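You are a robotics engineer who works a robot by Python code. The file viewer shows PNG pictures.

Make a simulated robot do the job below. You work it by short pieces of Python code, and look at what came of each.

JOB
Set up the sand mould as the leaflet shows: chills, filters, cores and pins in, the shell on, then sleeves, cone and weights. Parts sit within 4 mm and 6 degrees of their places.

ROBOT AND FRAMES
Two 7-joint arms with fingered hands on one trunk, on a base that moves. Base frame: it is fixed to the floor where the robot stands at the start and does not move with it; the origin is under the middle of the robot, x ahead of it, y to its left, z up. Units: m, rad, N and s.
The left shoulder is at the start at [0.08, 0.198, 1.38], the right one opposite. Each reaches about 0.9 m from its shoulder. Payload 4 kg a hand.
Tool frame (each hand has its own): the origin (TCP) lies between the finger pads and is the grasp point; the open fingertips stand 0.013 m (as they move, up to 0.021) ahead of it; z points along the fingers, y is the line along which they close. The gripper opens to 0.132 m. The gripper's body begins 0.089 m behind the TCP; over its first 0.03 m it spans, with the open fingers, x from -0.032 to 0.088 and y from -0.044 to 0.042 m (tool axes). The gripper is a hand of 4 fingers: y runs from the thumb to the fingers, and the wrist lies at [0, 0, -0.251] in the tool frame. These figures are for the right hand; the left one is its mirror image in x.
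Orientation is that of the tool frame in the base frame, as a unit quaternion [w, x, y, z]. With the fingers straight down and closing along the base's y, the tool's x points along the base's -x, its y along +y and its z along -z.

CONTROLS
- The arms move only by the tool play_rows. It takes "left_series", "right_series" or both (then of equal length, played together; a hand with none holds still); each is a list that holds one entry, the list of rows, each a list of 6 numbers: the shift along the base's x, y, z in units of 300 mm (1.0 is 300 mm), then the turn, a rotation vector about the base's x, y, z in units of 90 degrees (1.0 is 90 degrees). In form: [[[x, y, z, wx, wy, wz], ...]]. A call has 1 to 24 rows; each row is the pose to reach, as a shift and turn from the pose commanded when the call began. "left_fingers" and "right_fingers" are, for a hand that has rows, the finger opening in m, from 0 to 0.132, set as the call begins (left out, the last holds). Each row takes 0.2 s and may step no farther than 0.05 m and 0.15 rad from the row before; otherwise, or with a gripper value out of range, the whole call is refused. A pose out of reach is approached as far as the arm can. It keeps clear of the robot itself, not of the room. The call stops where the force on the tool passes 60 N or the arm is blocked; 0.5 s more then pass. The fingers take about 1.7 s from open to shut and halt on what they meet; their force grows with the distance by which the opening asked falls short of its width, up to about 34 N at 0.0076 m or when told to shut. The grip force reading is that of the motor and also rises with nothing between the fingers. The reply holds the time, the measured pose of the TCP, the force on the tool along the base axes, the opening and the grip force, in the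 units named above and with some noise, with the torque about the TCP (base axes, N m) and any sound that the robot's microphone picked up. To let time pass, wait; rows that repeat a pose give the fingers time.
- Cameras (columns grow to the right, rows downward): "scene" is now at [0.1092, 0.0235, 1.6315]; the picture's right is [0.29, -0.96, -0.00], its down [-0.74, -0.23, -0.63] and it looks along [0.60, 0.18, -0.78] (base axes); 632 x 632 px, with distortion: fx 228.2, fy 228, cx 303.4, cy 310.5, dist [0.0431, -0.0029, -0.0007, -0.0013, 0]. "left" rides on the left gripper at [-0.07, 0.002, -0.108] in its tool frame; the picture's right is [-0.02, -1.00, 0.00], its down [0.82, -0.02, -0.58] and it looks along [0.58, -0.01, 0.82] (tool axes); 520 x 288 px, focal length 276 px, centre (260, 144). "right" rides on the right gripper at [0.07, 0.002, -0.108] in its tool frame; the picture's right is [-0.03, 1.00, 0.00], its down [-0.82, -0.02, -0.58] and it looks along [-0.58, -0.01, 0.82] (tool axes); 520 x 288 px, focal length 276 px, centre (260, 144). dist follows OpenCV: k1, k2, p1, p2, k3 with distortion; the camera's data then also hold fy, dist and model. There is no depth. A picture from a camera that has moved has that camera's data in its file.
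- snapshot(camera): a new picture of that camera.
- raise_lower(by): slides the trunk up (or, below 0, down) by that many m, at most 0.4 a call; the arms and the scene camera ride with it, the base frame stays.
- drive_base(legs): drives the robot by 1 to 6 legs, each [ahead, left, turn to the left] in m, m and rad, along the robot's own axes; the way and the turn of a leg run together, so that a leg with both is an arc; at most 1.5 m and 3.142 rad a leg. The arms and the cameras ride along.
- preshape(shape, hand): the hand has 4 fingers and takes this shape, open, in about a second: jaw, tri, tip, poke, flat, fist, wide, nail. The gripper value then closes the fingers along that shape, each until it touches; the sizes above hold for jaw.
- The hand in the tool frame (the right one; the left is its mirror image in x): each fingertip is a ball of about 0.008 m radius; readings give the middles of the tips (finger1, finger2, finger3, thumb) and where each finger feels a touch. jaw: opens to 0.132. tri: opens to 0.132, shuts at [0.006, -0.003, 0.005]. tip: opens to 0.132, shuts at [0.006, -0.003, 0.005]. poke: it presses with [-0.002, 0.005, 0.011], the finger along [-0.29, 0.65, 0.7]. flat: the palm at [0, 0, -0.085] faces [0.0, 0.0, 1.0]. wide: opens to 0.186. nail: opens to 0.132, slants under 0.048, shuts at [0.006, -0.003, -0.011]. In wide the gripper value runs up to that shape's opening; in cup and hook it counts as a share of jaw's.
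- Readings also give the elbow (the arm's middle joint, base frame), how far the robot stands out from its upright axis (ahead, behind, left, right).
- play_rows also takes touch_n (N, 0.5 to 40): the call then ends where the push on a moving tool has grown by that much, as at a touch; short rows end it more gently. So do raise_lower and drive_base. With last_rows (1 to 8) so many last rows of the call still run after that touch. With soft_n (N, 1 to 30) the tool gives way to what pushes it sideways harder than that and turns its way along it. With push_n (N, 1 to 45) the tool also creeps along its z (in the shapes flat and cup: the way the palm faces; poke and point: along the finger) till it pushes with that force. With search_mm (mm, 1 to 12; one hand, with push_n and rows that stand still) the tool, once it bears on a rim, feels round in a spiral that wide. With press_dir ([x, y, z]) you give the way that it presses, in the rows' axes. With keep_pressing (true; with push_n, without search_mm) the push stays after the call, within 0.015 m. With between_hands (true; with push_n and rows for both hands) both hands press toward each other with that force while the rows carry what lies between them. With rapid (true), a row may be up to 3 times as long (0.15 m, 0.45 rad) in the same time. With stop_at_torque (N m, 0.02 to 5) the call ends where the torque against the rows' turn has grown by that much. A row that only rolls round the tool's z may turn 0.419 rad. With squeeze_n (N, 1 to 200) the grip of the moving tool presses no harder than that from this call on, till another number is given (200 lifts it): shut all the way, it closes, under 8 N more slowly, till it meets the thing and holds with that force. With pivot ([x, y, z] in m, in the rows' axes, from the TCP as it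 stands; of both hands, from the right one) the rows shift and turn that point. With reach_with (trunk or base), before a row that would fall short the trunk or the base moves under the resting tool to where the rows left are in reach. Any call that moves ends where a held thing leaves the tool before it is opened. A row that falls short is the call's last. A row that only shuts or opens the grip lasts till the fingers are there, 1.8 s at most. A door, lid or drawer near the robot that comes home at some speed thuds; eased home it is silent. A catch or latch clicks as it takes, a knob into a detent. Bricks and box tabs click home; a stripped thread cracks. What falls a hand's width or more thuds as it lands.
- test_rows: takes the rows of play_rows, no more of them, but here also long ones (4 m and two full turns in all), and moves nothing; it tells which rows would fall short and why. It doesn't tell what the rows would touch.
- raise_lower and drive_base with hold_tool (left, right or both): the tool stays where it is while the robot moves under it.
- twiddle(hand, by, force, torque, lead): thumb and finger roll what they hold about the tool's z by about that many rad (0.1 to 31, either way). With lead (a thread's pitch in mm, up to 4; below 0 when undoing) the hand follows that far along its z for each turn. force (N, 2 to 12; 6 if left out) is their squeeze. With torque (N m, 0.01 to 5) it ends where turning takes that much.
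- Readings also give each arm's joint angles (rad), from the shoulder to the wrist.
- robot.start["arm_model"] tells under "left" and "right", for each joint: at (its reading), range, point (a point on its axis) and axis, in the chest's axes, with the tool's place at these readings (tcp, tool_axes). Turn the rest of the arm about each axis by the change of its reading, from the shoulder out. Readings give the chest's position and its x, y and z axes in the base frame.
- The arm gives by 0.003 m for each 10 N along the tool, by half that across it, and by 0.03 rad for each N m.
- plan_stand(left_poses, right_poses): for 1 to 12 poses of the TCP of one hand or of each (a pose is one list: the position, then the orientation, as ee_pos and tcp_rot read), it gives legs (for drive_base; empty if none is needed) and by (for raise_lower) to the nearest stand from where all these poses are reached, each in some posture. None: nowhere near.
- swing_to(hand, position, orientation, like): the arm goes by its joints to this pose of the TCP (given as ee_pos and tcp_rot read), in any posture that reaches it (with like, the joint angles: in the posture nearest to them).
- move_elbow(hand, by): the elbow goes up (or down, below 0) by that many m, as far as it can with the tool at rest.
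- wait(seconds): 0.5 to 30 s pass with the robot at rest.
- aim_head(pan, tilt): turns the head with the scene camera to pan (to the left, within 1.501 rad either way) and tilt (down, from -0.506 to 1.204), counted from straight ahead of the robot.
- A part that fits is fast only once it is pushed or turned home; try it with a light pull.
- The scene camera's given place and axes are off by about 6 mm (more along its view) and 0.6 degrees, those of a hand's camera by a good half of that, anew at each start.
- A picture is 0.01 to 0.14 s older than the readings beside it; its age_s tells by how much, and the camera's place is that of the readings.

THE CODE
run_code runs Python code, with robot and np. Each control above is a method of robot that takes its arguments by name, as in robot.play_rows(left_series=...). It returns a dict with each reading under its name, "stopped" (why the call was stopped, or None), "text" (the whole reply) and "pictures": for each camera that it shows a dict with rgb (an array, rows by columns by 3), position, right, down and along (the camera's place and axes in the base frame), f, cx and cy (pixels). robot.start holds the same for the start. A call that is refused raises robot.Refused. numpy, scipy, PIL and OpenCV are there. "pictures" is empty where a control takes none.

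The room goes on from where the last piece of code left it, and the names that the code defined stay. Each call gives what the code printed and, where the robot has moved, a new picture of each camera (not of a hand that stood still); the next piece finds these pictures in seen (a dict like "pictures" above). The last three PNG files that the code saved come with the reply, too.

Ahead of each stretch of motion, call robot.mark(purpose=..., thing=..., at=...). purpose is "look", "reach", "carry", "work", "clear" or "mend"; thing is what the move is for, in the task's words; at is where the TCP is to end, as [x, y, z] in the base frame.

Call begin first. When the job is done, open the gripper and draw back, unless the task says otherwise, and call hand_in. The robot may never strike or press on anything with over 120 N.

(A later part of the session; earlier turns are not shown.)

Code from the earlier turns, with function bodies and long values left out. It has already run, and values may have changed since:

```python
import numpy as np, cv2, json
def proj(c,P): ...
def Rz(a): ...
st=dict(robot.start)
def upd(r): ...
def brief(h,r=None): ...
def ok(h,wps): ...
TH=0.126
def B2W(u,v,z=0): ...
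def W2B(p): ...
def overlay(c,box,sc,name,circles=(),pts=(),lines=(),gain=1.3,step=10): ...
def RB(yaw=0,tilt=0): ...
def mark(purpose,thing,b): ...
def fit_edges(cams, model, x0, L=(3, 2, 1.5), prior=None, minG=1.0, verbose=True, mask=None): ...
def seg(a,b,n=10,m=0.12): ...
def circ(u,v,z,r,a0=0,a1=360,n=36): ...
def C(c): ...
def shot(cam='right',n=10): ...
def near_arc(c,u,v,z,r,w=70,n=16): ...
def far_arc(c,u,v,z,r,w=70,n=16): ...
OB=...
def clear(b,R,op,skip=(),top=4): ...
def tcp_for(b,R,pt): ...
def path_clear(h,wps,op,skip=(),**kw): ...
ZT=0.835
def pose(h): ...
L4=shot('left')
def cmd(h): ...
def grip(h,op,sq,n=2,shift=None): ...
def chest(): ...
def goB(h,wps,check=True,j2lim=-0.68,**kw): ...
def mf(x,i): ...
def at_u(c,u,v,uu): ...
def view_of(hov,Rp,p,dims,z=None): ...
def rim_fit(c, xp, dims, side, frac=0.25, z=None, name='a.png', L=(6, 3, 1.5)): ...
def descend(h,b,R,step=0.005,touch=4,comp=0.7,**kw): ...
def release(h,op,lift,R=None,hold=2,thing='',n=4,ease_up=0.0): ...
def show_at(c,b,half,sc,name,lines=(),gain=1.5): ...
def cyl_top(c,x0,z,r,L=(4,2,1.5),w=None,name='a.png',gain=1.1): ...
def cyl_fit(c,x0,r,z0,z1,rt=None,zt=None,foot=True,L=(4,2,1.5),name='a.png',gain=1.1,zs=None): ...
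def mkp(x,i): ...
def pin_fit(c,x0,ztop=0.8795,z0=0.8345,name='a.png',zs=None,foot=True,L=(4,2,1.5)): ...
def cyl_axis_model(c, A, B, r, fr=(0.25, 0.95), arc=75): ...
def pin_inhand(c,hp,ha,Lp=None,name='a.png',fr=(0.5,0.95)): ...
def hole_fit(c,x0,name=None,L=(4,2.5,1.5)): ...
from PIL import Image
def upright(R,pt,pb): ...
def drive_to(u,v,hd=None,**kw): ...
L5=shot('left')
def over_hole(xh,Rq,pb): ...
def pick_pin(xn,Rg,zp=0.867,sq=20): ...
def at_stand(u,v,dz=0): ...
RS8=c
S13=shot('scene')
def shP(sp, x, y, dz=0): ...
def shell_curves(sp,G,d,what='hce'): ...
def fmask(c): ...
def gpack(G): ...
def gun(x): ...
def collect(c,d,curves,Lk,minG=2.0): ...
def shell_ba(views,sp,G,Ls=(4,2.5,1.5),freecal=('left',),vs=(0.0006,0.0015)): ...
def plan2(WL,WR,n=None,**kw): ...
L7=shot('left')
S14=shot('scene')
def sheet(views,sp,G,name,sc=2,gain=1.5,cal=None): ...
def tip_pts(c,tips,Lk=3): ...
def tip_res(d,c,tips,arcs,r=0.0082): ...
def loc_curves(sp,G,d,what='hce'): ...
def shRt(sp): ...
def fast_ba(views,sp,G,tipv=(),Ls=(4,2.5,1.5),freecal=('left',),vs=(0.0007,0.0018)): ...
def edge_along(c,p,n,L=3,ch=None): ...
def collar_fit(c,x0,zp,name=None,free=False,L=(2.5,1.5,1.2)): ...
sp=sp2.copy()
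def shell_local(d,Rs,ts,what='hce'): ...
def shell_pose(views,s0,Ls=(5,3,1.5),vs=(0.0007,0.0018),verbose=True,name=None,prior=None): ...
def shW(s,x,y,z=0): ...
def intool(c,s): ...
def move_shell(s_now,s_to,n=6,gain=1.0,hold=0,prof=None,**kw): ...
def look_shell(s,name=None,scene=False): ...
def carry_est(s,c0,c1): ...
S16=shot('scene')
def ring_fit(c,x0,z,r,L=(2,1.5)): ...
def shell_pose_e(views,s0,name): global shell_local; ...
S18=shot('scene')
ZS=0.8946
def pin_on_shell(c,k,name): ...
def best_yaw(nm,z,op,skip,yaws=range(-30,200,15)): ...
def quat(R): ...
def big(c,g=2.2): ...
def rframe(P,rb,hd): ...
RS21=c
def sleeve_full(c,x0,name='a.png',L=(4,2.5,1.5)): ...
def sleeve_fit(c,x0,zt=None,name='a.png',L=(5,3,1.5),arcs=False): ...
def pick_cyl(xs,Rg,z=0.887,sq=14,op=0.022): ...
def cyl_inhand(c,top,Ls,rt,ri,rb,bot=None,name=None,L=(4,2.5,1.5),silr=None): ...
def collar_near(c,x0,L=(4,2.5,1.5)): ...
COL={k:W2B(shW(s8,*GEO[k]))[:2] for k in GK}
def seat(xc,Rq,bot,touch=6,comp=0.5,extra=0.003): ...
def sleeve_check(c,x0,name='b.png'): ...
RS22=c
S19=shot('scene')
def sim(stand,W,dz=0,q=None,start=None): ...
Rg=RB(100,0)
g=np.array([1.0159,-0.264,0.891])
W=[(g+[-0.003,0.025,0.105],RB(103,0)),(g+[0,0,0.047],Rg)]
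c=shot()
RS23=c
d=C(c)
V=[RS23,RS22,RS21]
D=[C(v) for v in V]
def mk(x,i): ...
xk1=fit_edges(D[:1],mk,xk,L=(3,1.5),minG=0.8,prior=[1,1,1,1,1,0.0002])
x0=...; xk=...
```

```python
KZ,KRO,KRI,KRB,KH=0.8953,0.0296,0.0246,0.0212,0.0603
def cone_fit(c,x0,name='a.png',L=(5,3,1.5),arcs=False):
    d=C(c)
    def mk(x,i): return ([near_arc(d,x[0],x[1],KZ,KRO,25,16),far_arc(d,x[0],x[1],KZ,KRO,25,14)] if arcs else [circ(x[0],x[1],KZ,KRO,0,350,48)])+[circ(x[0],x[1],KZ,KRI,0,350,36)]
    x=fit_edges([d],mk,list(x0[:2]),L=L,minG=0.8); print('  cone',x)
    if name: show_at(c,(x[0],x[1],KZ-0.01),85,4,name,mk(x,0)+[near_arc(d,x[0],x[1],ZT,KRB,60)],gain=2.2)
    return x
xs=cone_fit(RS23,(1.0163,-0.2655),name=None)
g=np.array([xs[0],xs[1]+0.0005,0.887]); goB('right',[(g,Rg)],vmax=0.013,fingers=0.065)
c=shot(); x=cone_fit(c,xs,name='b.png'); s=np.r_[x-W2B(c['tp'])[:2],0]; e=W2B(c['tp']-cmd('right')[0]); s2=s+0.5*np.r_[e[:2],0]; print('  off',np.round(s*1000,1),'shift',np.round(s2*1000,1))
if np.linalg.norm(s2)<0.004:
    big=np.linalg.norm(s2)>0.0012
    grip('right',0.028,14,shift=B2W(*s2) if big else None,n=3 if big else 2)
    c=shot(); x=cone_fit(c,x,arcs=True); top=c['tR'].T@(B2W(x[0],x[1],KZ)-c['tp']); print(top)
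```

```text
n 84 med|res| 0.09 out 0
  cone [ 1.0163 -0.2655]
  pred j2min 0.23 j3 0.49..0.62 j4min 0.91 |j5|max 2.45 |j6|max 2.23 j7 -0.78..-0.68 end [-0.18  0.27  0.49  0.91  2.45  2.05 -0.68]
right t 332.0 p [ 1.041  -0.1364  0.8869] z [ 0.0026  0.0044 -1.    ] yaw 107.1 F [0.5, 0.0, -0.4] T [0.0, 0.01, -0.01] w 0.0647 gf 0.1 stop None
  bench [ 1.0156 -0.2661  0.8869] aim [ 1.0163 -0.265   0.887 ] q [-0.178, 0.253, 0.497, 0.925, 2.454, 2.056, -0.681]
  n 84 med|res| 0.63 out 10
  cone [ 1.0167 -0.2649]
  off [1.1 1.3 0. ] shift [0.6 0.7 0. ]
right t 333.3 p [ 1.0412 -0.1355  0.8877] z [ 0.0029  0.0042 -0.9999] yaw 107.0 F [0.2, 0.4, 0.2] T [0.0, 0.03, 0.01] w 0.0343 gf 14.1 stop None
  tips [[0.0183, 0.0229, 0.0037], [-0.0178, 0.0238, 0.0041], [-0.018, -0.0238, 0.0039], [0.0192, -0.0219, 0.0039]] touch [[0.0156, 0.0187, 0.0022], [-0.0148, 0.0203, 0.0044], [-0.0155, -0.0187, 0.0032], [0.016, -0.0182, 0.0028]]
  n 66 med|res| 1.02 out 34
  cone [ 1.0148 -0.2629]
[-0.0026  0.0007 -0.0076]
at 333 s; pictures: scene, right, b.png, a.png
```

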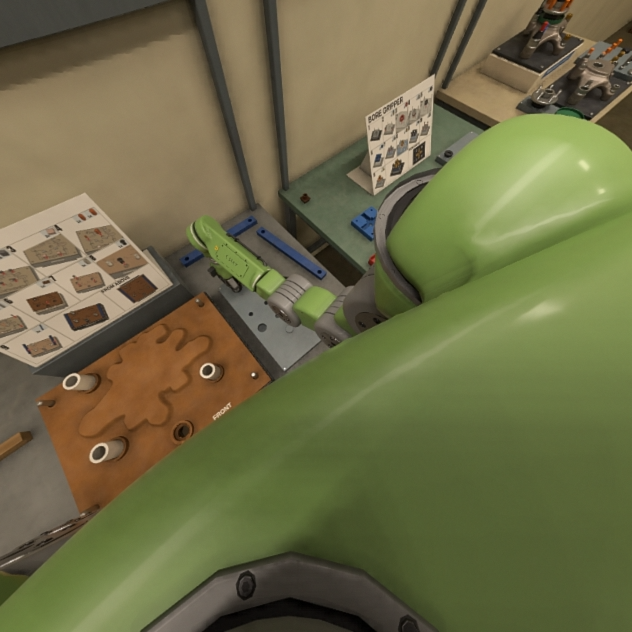

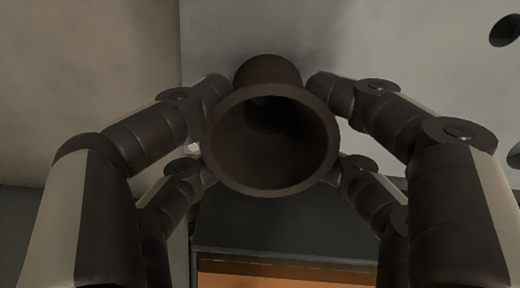

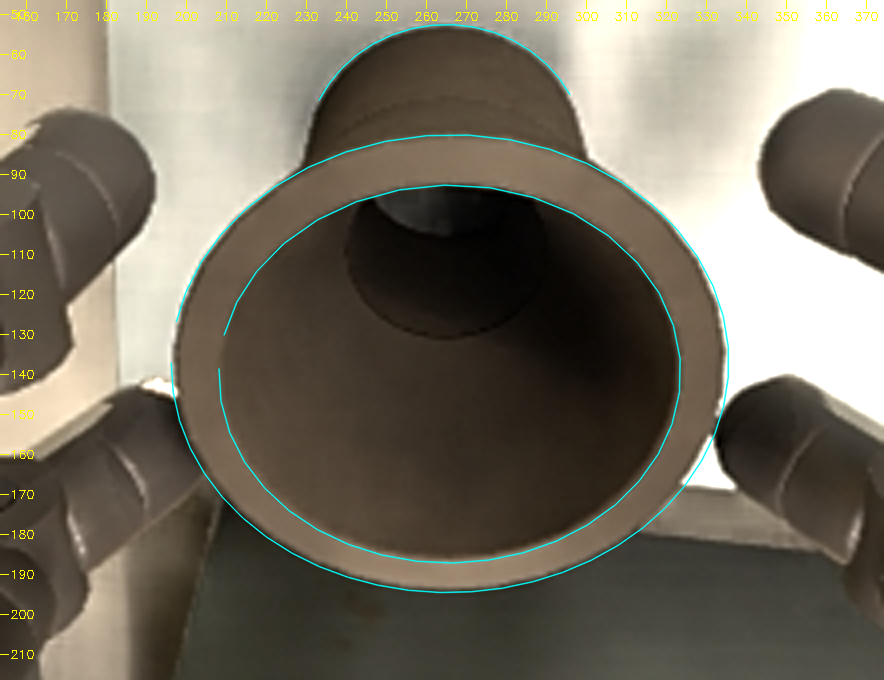

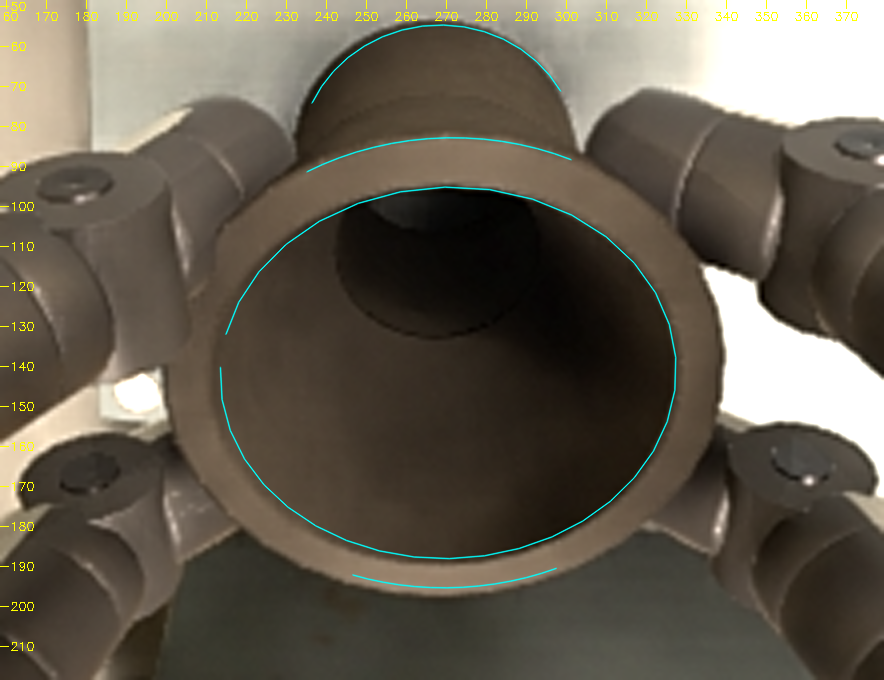

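```python
def cone_inhand(c,top,bot=None,L=(4,2.5,1.5)):
    d=C(c); R=c['tR']; p=c['tp']; bot=np.r_[top[:2],top[2]+KH] if bot is None else bot
    def ends(x): return np.array([x[0],x[1],x[4]]),np.array([x[2],x[3],x[4]+KH])
    def mk(x,i):
        A,B=ends(x); ax=(B-A)/np.linalg.norm(B-A); e1=np.array([1,0,0.])-ax*ax[0]; e1/=np.linalg.norm(e1); e2=np.cross(ax,e1)
        def arc(Cn,r,a0,a1,n): a=np.radians(np.linspace(a0,a1,n)); return (Cn+r*(np.outer(np.cos(a),e1)+np.outer(np.sin(a),e2)))@R.T+p
        return [arc(A,KRO,-25,25,14),arc(A,KRO,140,220,16),arc(A,KRI,0,350,48),arc(B,KRB,-55,55,30)]
    x=fit_edges([d],mk,[top[0],top[1],bot[0],bot[1],top[2]],L=L,prior=[0.003,0.003,0.004,0.004,0.003],minG=0.7); A,B=ends(x); print('  inhand',np.round(A*1000,1),np.round(B*1000,1))
    return A,B,mk(x,0)
top,bot,_=cone_inhand(c,np.array([-0.002,0.0003,-0.009]))
OB.pop('cone',None)
mark('carry','cone into the front collar',(*COL['F'],0.947))
b=W2B(cmd('right')[0])
goB('right',[(b+[0,0,0.08],Rg),(b+[-0.03,0.05,0.155],RB(108,0))],vmax=0.028,rad=0.04)
c=shot(); top,bot,L1=cone_inhand(c,top,bot); overlay(C(c),(170,30,370,210),4,'b.png',lines=L1,gain=2.2)
Rq=upright(RB(150,0),top,bot); g=tcp_for((*COL['F'],ZS+0.024),Rq,bot)
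W=[((0.87,0.04,1.05),RB(130,0)),(g+[0.012,-0.003,0.055],Rq),(g,Rq)]; print(path_clear('right',W,0.036,rad=0.05))
goB('right',W,vmax=0.033,rad=0.05)
c=shot(); top,bot,L1=cone_inhand(c,top,bot); xc,L2=collar_near(c,COL['F'])
print('collar',xc,'cone foot',W2B(c['tp']+c['tR']@bot))
overlay(C(c),(190,0,340,130),6,'a.png',lines=L1+L2,gain=1.8)
```

```text
n 108 med|res| 0.14 out 1
  inhand [ -1.2   0.1 -10.1] [-0.9  0.2 50.2]
  pred j2min 0.09 j3 0.53..1.05 j4min 0.85 |j5|max 2.42 |j6|max 2.66 j7 -1.13..-0.71 end [-0.3   0.09  1.05  0.85  2.03  2.66 -1.13]
right t 335.6 p [ 1.0045 -0.0911  1.0416] z [ 0.0013  0.0005 -1.    ] yaw 115.2 F [0.4, -0.1, -0.7] T [0.02, 0.01, -0.01] w 0.0342 gf 14.0 stop None
  bench [ 0.9851 -0.2166  1.0416] aim [ 0.9863 -0.2148  1.042 ] q [-0.295, 0.082, 1.054, 0.866, 2.025, 2.665, -1.134]
  n 108 med|res| 0.13 out 6
  inhand [ -1.2   0.1 -10.3] [-0.8  0.1 50. ]
[('mould', 59.0), ('sR', 89.3), ('sLF', 98.0), ('pBR', 99.4)]
  pred j2min 0.08 j3 0.67..1.06 j4min 0.83 |j5|max 2.24 |j6|max 2.69 j7 -1.13..-0.73 end [-1.23  0.21  0.67  1.    2.24  2.4  -0.73]
right t 339.7 p [0.6749 0.1925 0.9695] z [-0.005   0.0006 -1.    ] yaw 157.1 F [-0.4, -0.1, -0.8] T [-0.04, 0.0, 0.01] w 0.0336 gf 14.3 stop None
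  bench [0.6937 0.1062 0.9695] aim [0.6933 0.108  0.9686] q [-1.229, 0.208, 0.672, 1.005, 2.231, 2.412, -0.73]
  n 108 med|res| 0.28 out 11
  inhand [ -1.1  -0.1 -10.7] [-0.6 -0.3 49.6]
  n 66 med|res| 0.10 out 3
collar [0.6923 0.1074] cone foot [0.6931 0.1068 0.92  ]
at 340 s; pictures: scene, right, b.png, a.png
```

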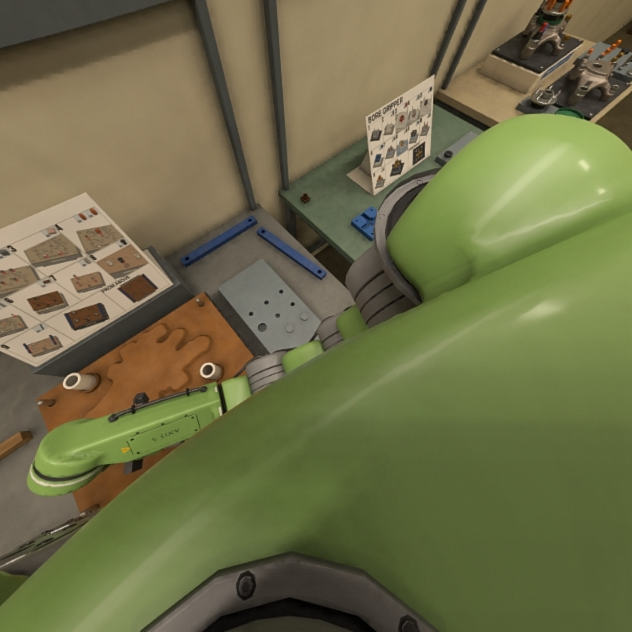

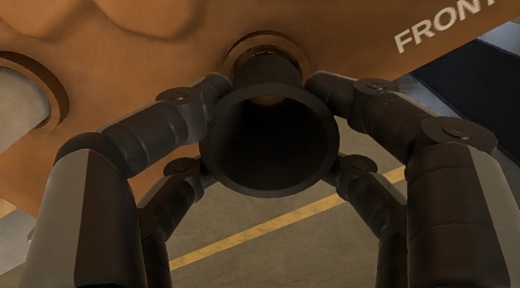

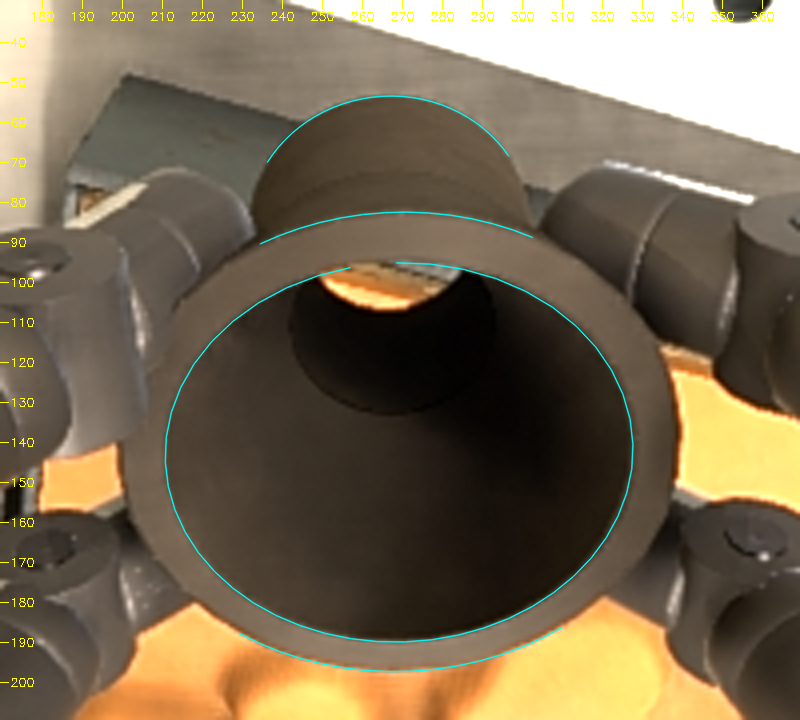

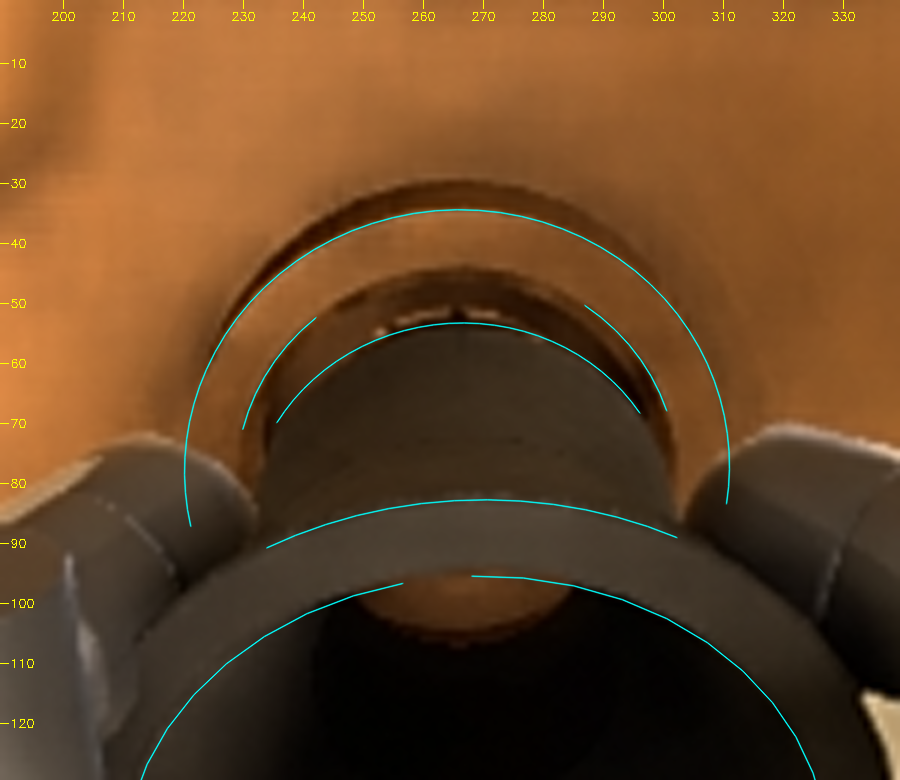

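```python
S21=shot('scene')
c=seat(xc,Rq,bot,comp=0.35,extra=0.0035)
A_,B_,L1=cone_inhand(c,top,bot); overlay(C(c),(170,20,370,210),4,'a.png',lines=L1[:3]+[circ(xc[0],xc[1],ZS+0.012,0.029)],gain=2.2)
```

```text
track err mm [ 0.3 -1.5  0.5]
right t 342.1 p [0.6736 0.1937 0.9443] z [-0.0035  0.0001 -1.    ] yaw 157.0 F [0.6, 0.0, -0.1] T [0.02, -0.03, 0.0] w 0.0332 gf 14.4 stop stopped in row 8 (right hand): the force on the tool changed by as much as was asked; the commanded pose now lies on the row's line, as far along as the tool got
  at [0.6926 0.1075 0.9443] aim [0.6929 0.1068 0.9407]
  foot [0.6921 0.108  0.8948]
  n 108 med|res| 0.31 out 16
  inhand [ -1.4  -0.1 -10.5] [-1.6  0.1 49.8]
at 342 s; pictures: scene, right, a.png
```

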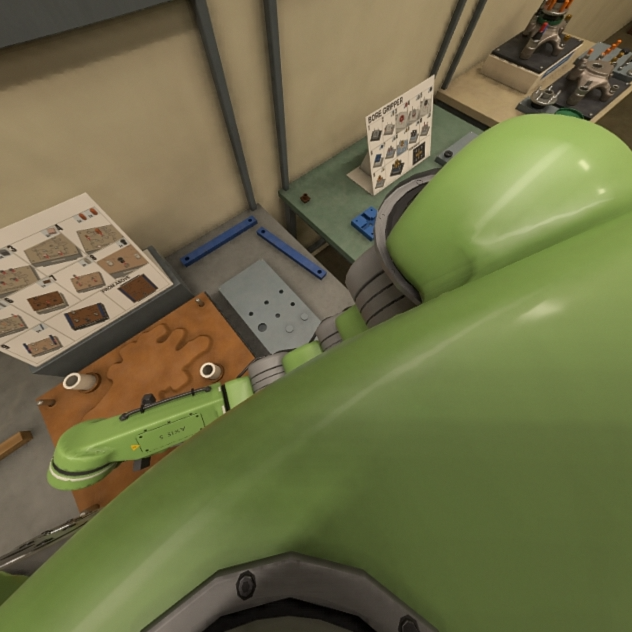

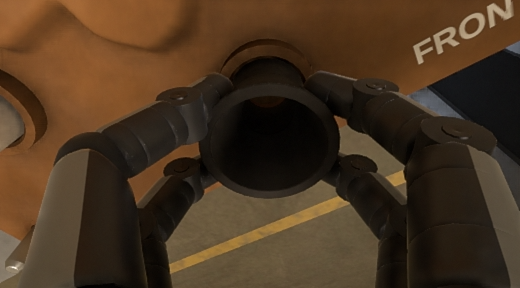

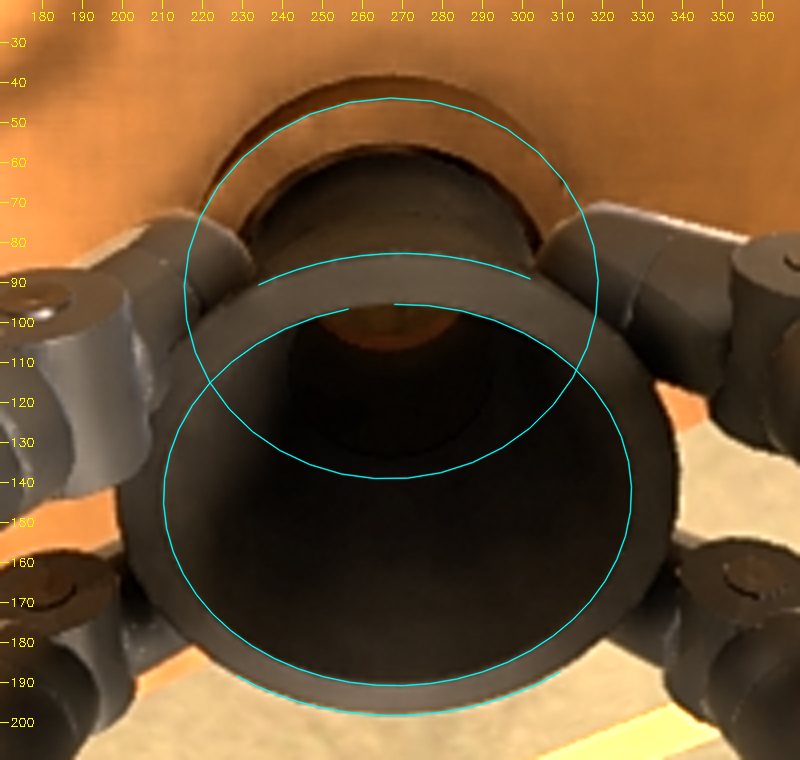

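```python
r=release('right',0.066,(0.006,-0.004,0.062),thing='cone',hold=3)
c=shot(); d=C(c); mk=lambda x,i:[circ(x[0],x[1],x[2],KRO,0,350,48),circ(x[0],x[1],x[2],KRI,0,350,36)]
x=fit_edges([d],mk,[xc[0],xc[1],ZS+0.06],L=(5,3,1.5),minG=0.7); print('cone rim',x); show_at(c,(x[0],x[1],0.94),70,5,'b.png',mk(x,0),gain=2)
OB['cone']=('cyl',xc[0],xc[1],0.03,0.956)
ZW=0.825
def bar_curves(x,ZW_,hw=0.02,hl=0.185,rh=0.0095,n=40):
    cu,cv,ya=x[:3]; P=lambda a,b,z=ZW_:B2W(cu+a*np.cos(ya)-b*np.sin(ya),cv+a*np.sin(ya)+b*np.cos(ya),z)
    o=[]
    for s in (1,-1): o.append(circ(cu+s*0.16*np.cos(ya),cv+s*0.16*np.sin(ya),ZW_,rh,0,345,24))
    o+=[seg(P(-hl,hw),P(hl,hw),n,0.04),seg(P(-hl,-hw),P(hl,-hw),n,0.04),seg(P(hl,-hw),P(hl,hw),8,0.2),seg(P(-hl,-hw),P(-hl,hw),8,0.2)]
    return o
Ds=[C(s) for s in (S14,S16,S18,S19,S21)]
WB={}
for k,x0 in (('W2',[1.0275,-0.539,0.177]),('W1',[1.271,-0.344,np.pi/2+0.012])):
    x=fit_edges(Ds[1:],lambda x,i:bar_curves(x,x[3],x[4],x[5]),x0+[ZW,0.02,0.185],L=(1.5,1.2,1.0)); print(k,x); WB[k]=x
overlay(Ds[-1],(165,195,345,300),6,'a.png',lines=sum([bar_curves(x,x[3],x[4],x[5]) for x in WB.values()],[]),gain=1.5)
```

```text
right t 345.0 p [0.6794 0.1902 1.0062] z [-0.0058  0.0001 -1.    ] yaw 157.0 F [0.0, -0.9, 0.5] T [0.0, -0.01, 0.01] w 0.0648 gf 0.1 stop None
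  n 84 med|res| 0.11 out 0
cone rim [0.6911 0.1078 0.9551]
  n 576 med|res| 0.09 out 0
W2 [ 1.0283 -0.5412  0.1775  0.8203  0.0183  0.188 ]
  n 576 med|res| 0.11 out 0
W1 [ 1.2755 -0.3453  1.5808  0.8196  0.0183  0.1852]
at 345 s; pictures: scene, right, b.png, a.png
```

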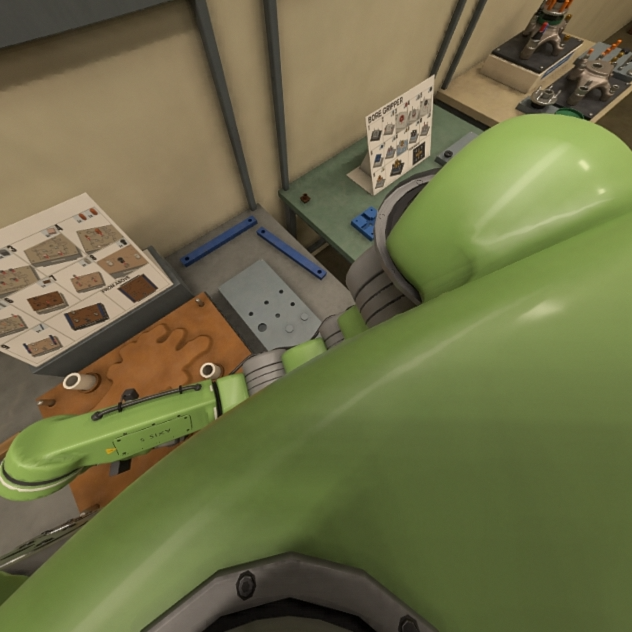

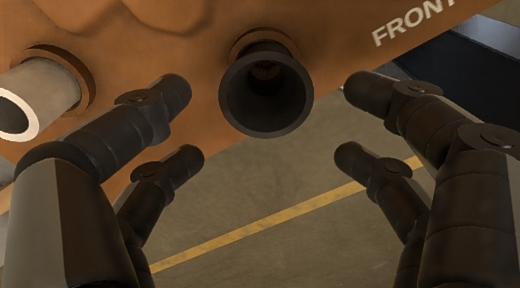

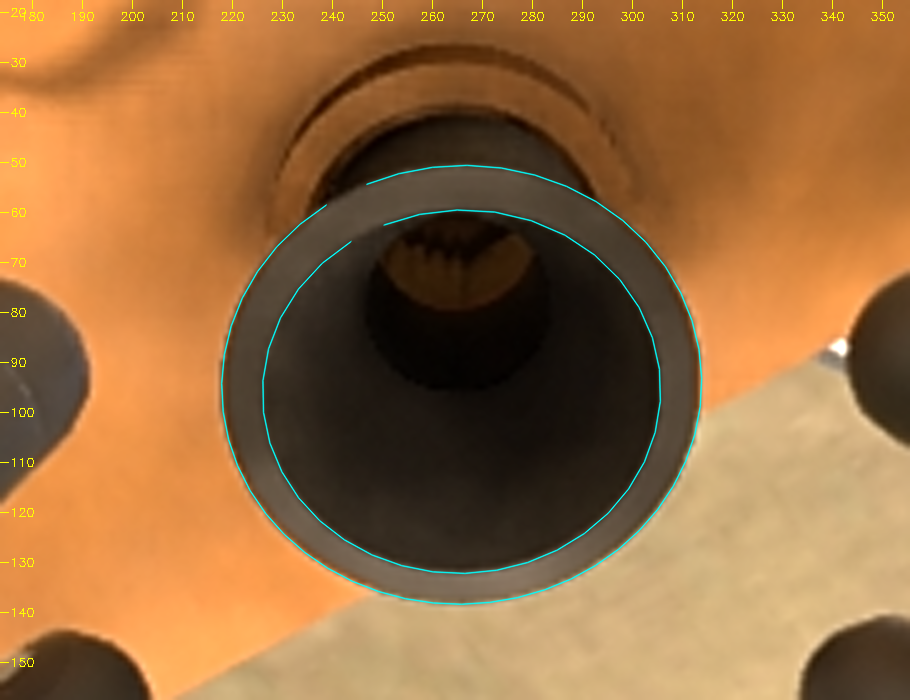

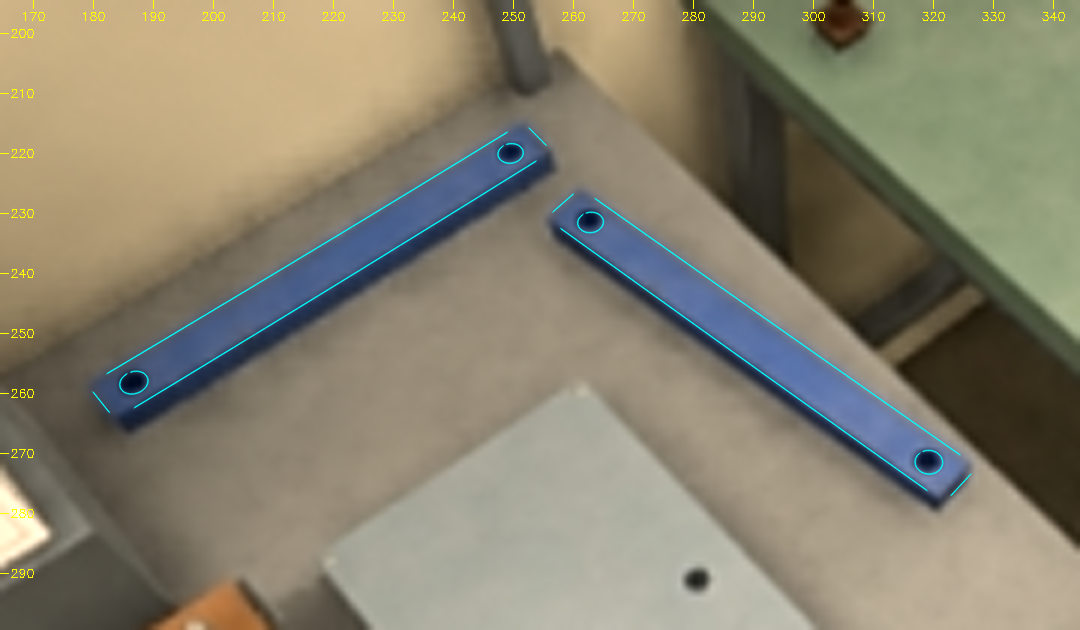

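```python
def orthoS(c,s,z,x0,x1,y0,y1,res=0.0003,gain=1.3):
    Rs,ts=shRt(s); xs=x1-np.arange(int((x1-x0)/res))*res; ys=y1-np.arange(int((y1-y0)/res))*res; Y,X=np.meshgrid(ys,xs)
    P=np.stack([X.ravel(),Y.ravel(),np.full(X.size,z)],1)@Rs.T+ts; uv=proj(C(c),P).astype(np.float32)
    o=np.clip(cv2.remap(c['f32'].astype(np.float32),uv[:,0].reshape(X.shape),uv[:,1].reshape(X.shape),cv2.INTER_CUBIC)*gain,0,255).astype(np.uint8).copy()
    for x in np.arange(np.ceil(x0/0.02)*0.02,x1,0.02): r=int((x1-x)/res); cv2.line(o,(0,r),(8,r),(0,255,255),1); cv2.putText(o,'%d'%round(x*1000),(10,r+4),0,0.35,(0,255,255),1)
    for y in np.arange(np.ceil(y0/0.02)*0.02,y1,0.02): r=int((y1-y)/res); cv2.line(o,(r,0),(r,8),(0,255,255),1); cv2.putText(o,'%d'%round(y*1000),(r-10,20),0,0.35,(0,255,255),1)
    for sg in (1,-1):
        cv2.line(o,(int((y1-sg*0.222)/res),0),(int((y1-sg*0.222)/res),o.shape[0]),(0,0,255),1)
        for xx in (0.018,-0.018): cv2.circle(o,(int((y1-sg*0.216)/res),int((x1-xx)/res)),int(0.008/res),(0,0,0),1)
    return o
s0=np.r_[sp,0,0]
Image.fromarray(np.vstack([np.hstack([orthoS(c,s0,z,-0.04,0.1,0.13,0.24) for c in (L5,L7,S13)]) for z in (0.0,0.014)])).save('a.png')
Image.fromarray(np.vstack([np.hstack([orthoS(c,s0,z,-0.04,0.1,-0.24,-0.13) for c in (L4,RS8,S13)]) for z in (0.0,0.014)])).save('b.png')
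for c in (L4,L5,L7,RS8,S13): Rs,ts=shRt(s0); print(Rs.T@(C(c)['position']-ts))
```

```text
[-0.252  -0.055   0.2546]
[-0.3051  0.0795  0.3773]
[0.123  0.0776 0.2494]
[ 0.2032 -0.3803  0.2541]
[-0.366  -0.203   0.8201]
at 345 s; pictures: a.png, b.png
```

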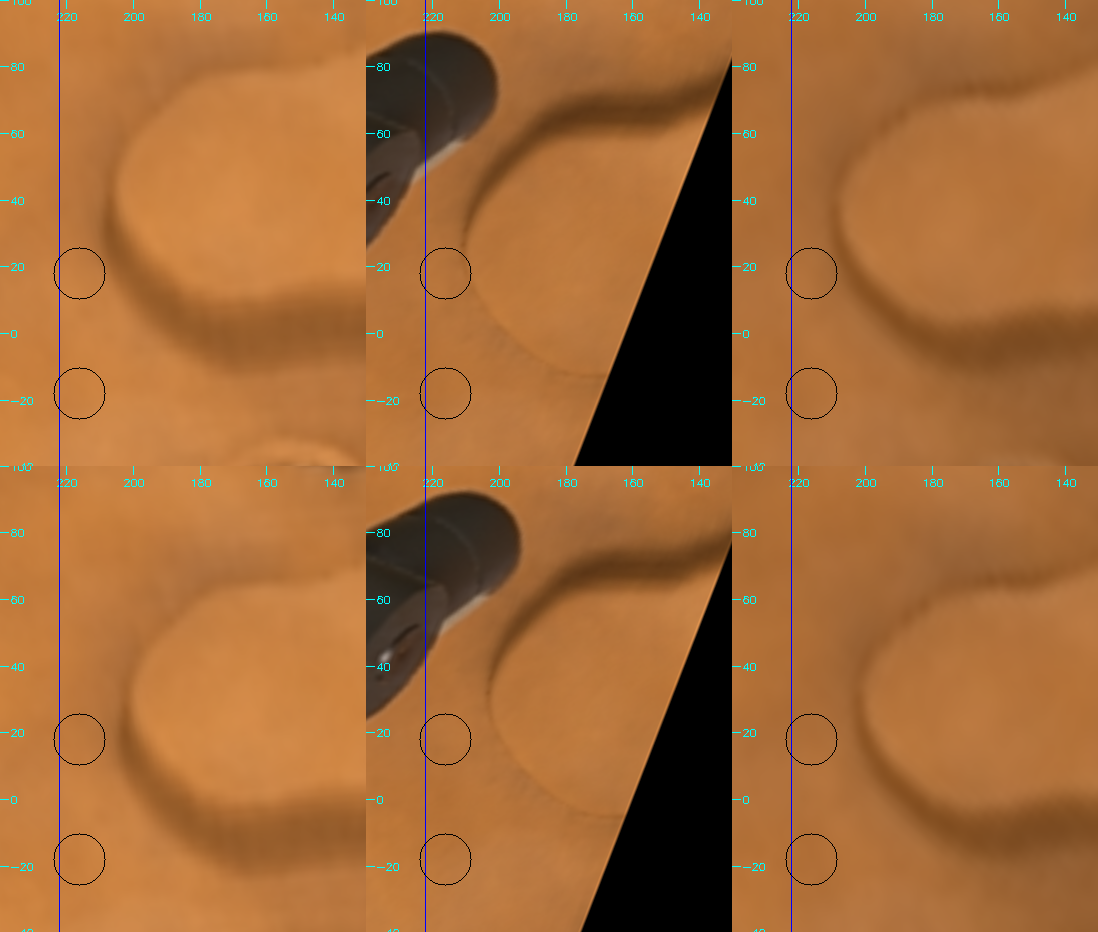

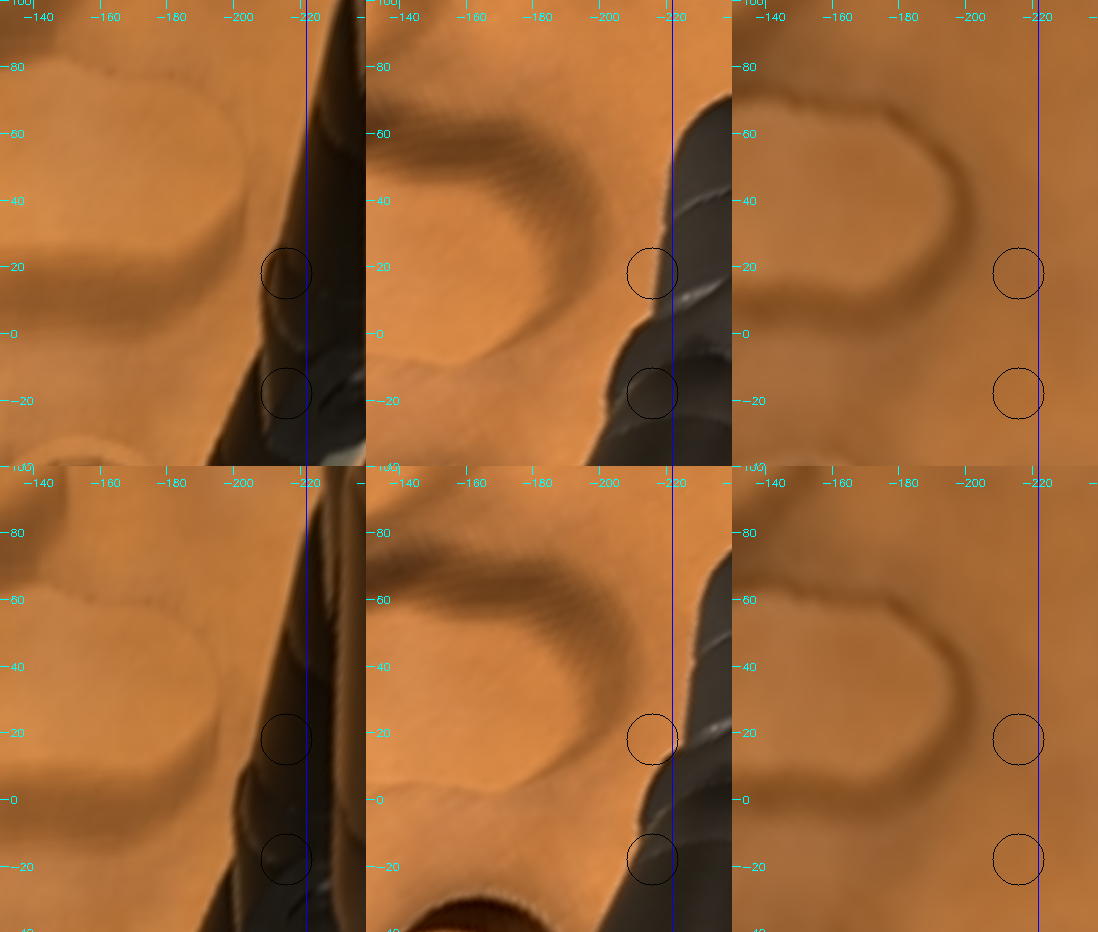

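```python
c0,Rc=chest(); x,y,hh=st['robot x, y, heading']; rb=W2B(np.array([x,y,0])); p0,R0=pose('right'); print(rb,c0[2])
w2=WB['W2']; gW=np.array([w2[0],w2[1],0.821]); tR_=np.array([0.8462,-0.132])
for y0 in (0,180):
    R3=RB(y0+10.2,0); R4=RB(y0+0.56,0)
    W=[((0.80,-0.02,1.045),RB(150+(y0+10-150)*0.25,0)),((0.98,-0.45,0.98),RB(150+(y0+10-150)*0.9,0)),(gW+[0,0,0.06],R3),(gW,R3)]
    print(y0,ok('right',[(B2W(*w[0]),w[1]) for w in W])[0]); q=sim(rb,W)
    W2_=[(gW+[0,0,0.08],R3),((0.95,-0.40,0.965),R4),((*tR_,0.965),R4),((*tR_,0.909),R4)]
    q=sim(rb,W2_,q=q,start=(gW,R3)); print('   ',clear((*tR_,0.909),R4,0.044,skip=('mould',)), ok('right',[(B2W(*w[0]),w[1]) for w in W+W2_])[1][:200])
```

```text
[ 0.4486 -0.1589  0.    ] 1.4043
0 True
    j2min -0.34 j3 -0.05..1.22 j4min 0.73 |j5|max 2.65 |j6|max 2.86 j7 -0.85..0.53 end [ 0.36  0.7  -0.05  0.73  2.65  1.65  0.53]
    j2min -0.12 j3 -0.02..0.61 j4min 0.78 |j5|max 2.62 |j6|max 2.86 j7 0.31..1.18 end [-0.61  0.05  0.22  1.67  2.15  2.52  1.18]
    [('sR', 30.6), ('tray', 72.7), ('pFR', 99.7), ('pBR', 128.1)] every row is in reach
right fingertips at the last pose, as now bent (base frame): [[0.833, 0.013, 0.904], [0.869, 0.019, 0.904], [0.88, -0.063, 0.904], [0.844, -0.068, 0.904]]
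180 True
    j2min -0.48 j3 0.34..1.44 j4min 0.35 |j5|max 2.70 |j6|max 2.70 j7 -2.68..-0.92 end [ 0.36  0.59  0.34  0.35  2.7   1.52 -2.55]
    j2min -0.48 j3 0.41..1.33 j4min 0.37 |j5|max 2.68 |j6|max 2.35 j7 -2.68..-1.72 end [-0.61 -0.36  1.07  1.03  2.39  2.16 -1.72]
    [('sR', 30.6), ('tray', 72.7), ('pBR', 99.6), ('pFR', 128.4)] every row is in reach
right fingertips at the last pose, as now bent (base frame): [[0.88, -0.062, 0.904], [0.845, -0.068, 0.904], [0.833, 0.014, 0.904], [0.87, 0.019, 0.904]]
at 345 s; pictures: scene
```

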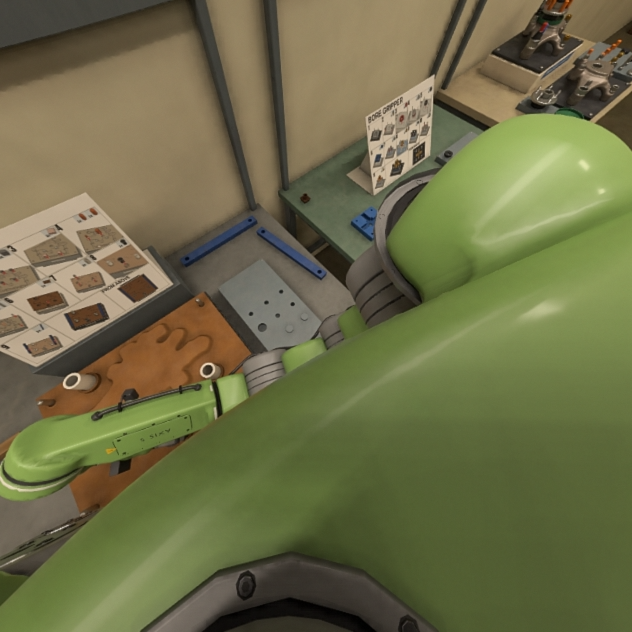

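```python
Rg=RB(190.2,0)
mark('reach','first weight',gW)
W=[((0.80,-0.03,1.045),RB(158,0)),((0.97,-0.44,0.98),RB(184,0)),(gW+[0,0,0.08],Rg)]
print(path_clear('right',W,0.054,rad=0.07))
goB('right',W,vmax=0.038,rad=0.07,fingers=0.054)
c=shot(); RW1=c; d=C(c)
overlay(d,(0,0,520,288),2,'a.png',lines=bar_curves(w2,0.822,0.018,0.185),gain=1.3)
```

```text
[('cone', 39.1), ('sR', 60.7), ('tray', 84.7), ('mould', 99.0)]
  pred j2min -0.50 j3 0.70..1.44 j4min 0.43 |j5|max 2.56 |j6|max 2.71 j7 -2.69..-0.93 end [ 0.36  0.39  0.7   0.43  2.56  1.84 -2.69]
right t 350.5 p [ 1.0884 -0.4101  0.9014] z [-0.0041  0.0001 -1.    ] yaw -162.7 F [0.5, -0.4, 0.4] T [-0.02, 0.0, 0.0] w 0.0547 gf 0.1 stop None
  bench [ 1.0282 -0.5437  0.9014] aim [ 1.0283 -0.5412  0.901 ] q [0.363, 0.374, 0.731, 0.398, 2.571, 1.822, -2.679]
at 351 s; pictures: scene, right, a.png
```

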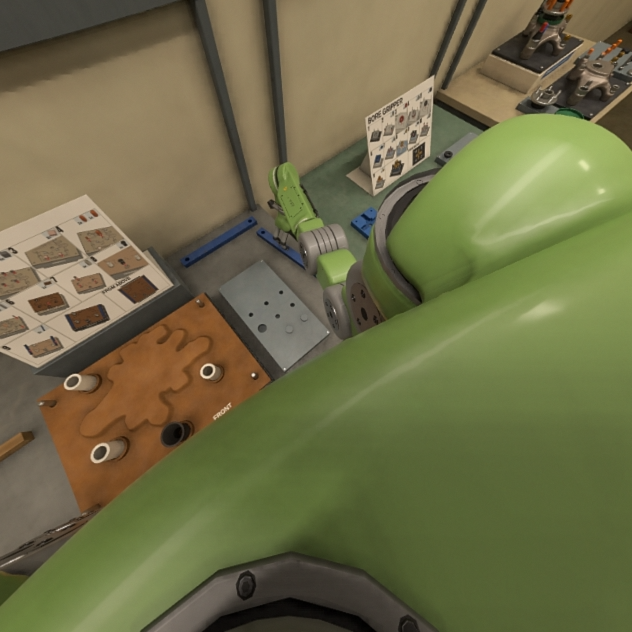

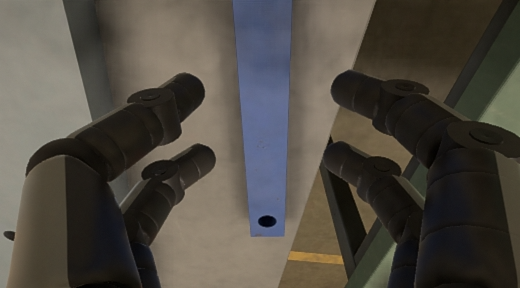

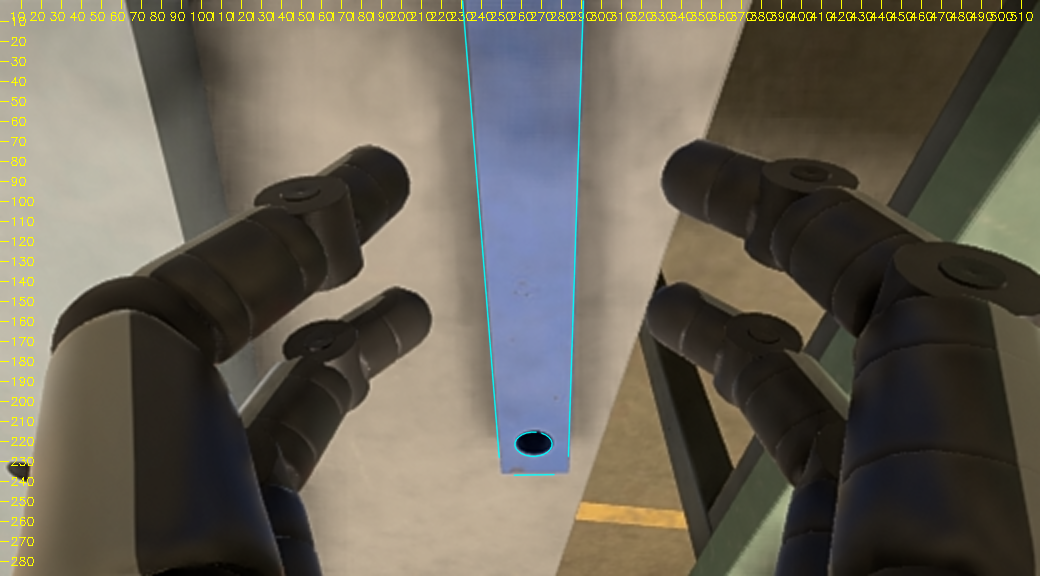

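```python
r=upd(robot.raise_lower(by=-0.055)); brief('right'); print(st['trunk travel left (down, up)'])
c=shot(); RW2=c; D=[C(RW1),C(RW2)]
def mk(x,i): return bar_curves(x,x[3],x[4],x[5],x[6],n=60)
vis=lambda D:(lambda i,uv:False)
def bar_fit(D,x0,fixed=None,L=(4,2.5,1.5),prior=None):
    def mk(x,i):
        xx=x if fixed is None else np.r_[x[:3],fixed]
        cs=bar_curves(xx,xx[3],xx[4],xx[5],xx[6],n=70); keep=KEEP[i]
        return [a[k] for a,k in zip(cs,keep) if k.sum()>2]
    xx=np.array(x0) if fixed is None else np.r_[x0[:3],fixed]
    KEEP=[[((a-d['position'])@np.array(d['along']))>0.06 for a in bar_curves(xx,xx[3],xx[4],xx[5],xx[6],n=70)] for d in D]
    x=fit_edges(D,mk,x0,L=L,prior=prior); return x,mk
x,mk=bar_fit(D,[w2[0],w2[1],w2[2],0.822,0.018,0.185,0.0095]); print(x); xW=x
overlay(D[1],(0,0,520,288),2,'a.png',lines=mk(x,1),gain=1.3,step=0)
print('tcp',W2B(c['tp']),'cmd',W2B(cmd('right')[0]))
```

```text
right t 351.8 p [ 1.0882 -0.4094  0.8463] z [-0.0046  0.0023 -1.    ] yaw -162.6 F [-0.3, -0.1, 0.2] T [0.0, -0.01, -0.02] w 0.0547 gf 0.0 stop None
[-0.76, 0.08]
  n 233 med|res| 0.21 out 1
[ 1.0279 -0.5416  0.1786  0.8209  0.0178  0.1853  0.0093]
tcp [ 1.0281 -0.5429  0.8463] cmd [ 1.0276 -0.5414  0.846 ]
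at 352 s; pictures: scene, right, left, a.png
```

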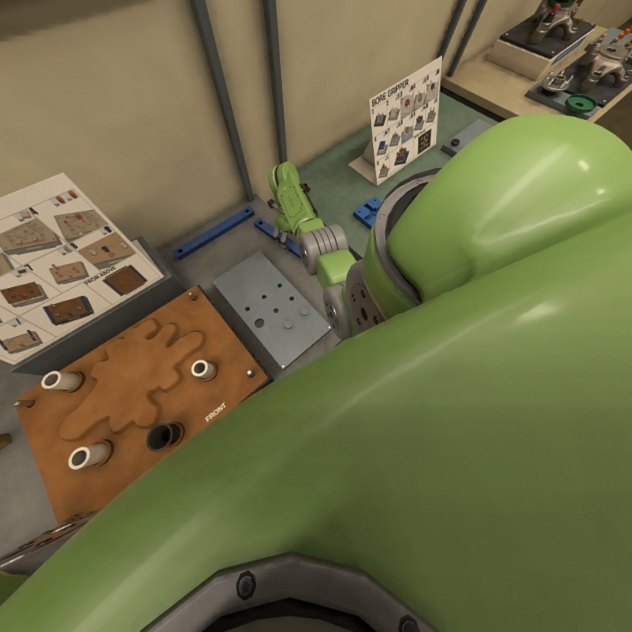

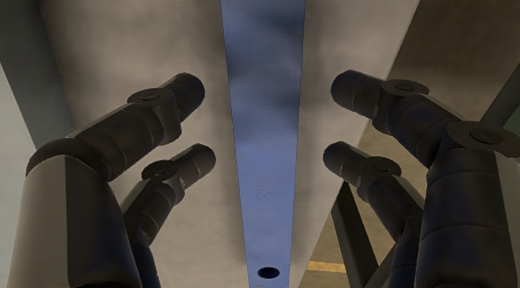

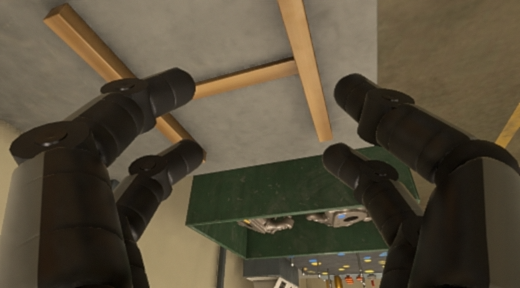

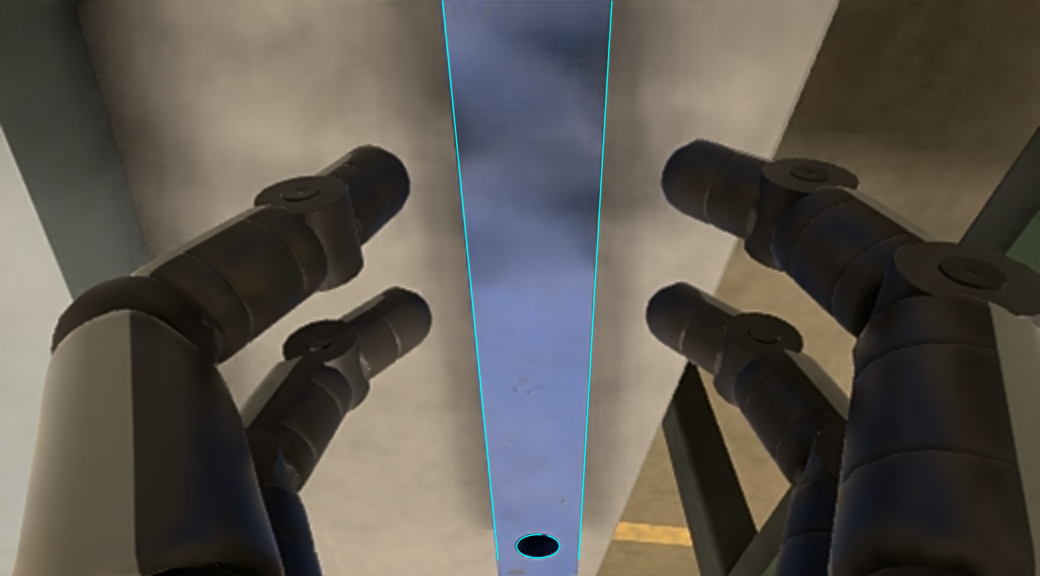

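```python
BAR=[0.8209,0.0179,0.1853,0.0093]
Rg=RB(180+np.degrees(xW[2]),0); g=np.array([xW[0],xW[1],0.8192])
r=descend('right',g,Rg,step=0.006,touch=4,comp=0.5)
c=shot(); RW3=c; x,mk=bar_fit([C(c)],xW[:3],fixed=BAR,prior=[0.0005,0.0005,0.01]); print(x,'tcp',W2B(c['tp']))
def bar_tool(c,x,z):
    Rb=Rz(TH+x[2]); return c['tR'].T@(B2W(x[0],x[1],z)-c['tp']),c['tR'].T@Rb
print(bar_tool(c,xW,BAR[0])[0])
grip('right',0.022,200,n=3)
c=shot(); RW4=c; x,mk=bar_fit([C(c)],xW[:3],fixed=BAR,prior=[0.0005,0.002,0.01]); print(x,'tcp',W2B(c['tp'])); xW4=x
overlay(C(c),(0,0,520,288),2,'a.png',lines=mk(x,0),gain=1.3,step=0)
```

```text
track err mm [ 0.5 -1.4  0.3]
right t 353.3 p [ 1.0874 -0.4089  0.8199] z [-0.0026  0.0022 -1.0001] yaw -162.4 F [0.0, -0.1, -0.4] T [-0.01, -0.01, 0.03] w 0.0547 gf 0.1 stop None
  at [ 1.0274 -0.5423  0.8199] aim [ 1.0279 -0.5416  0.8192]
  n 74 med|res| 0.22 out 2
[ 1.0278 -0.5408  0.177 ] tcp [ 1.0274 -0.5423  0.8199]
[ 0.0006 -0.0006 -0.001 ]
right t 354.7 p [ 1.0873 -0.4065  0.8183] z [-0.0027  0.0029 -1.    ] yaw -162.4 F [0.1, 2.5, 0.0] T [0.04, -0.02, -0.05] w 0.034 gf 33.9 stop None
  tips [[0.018, 0.0229, 0.0045], [-0.0179, 0.0229, 0.0042], [-0.0179, -0.0219, 0.005], [0.0175, -0.0221, 0.0036]] touch [[0.018, 0.0181, 0.0042], [-0.0183, 0.0173, 0.0045], [-0.0178, -0.0183, 0.0039], [0.0172, -0.0181, 0.0043]]
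  n 74 med|res| 0.18 out 0
[ 1.0279 -0.5399  0.1761] tcp [ 1.0276 -0.5399  0.8183]
at 355 s; pictures: scene, right, a.png
```

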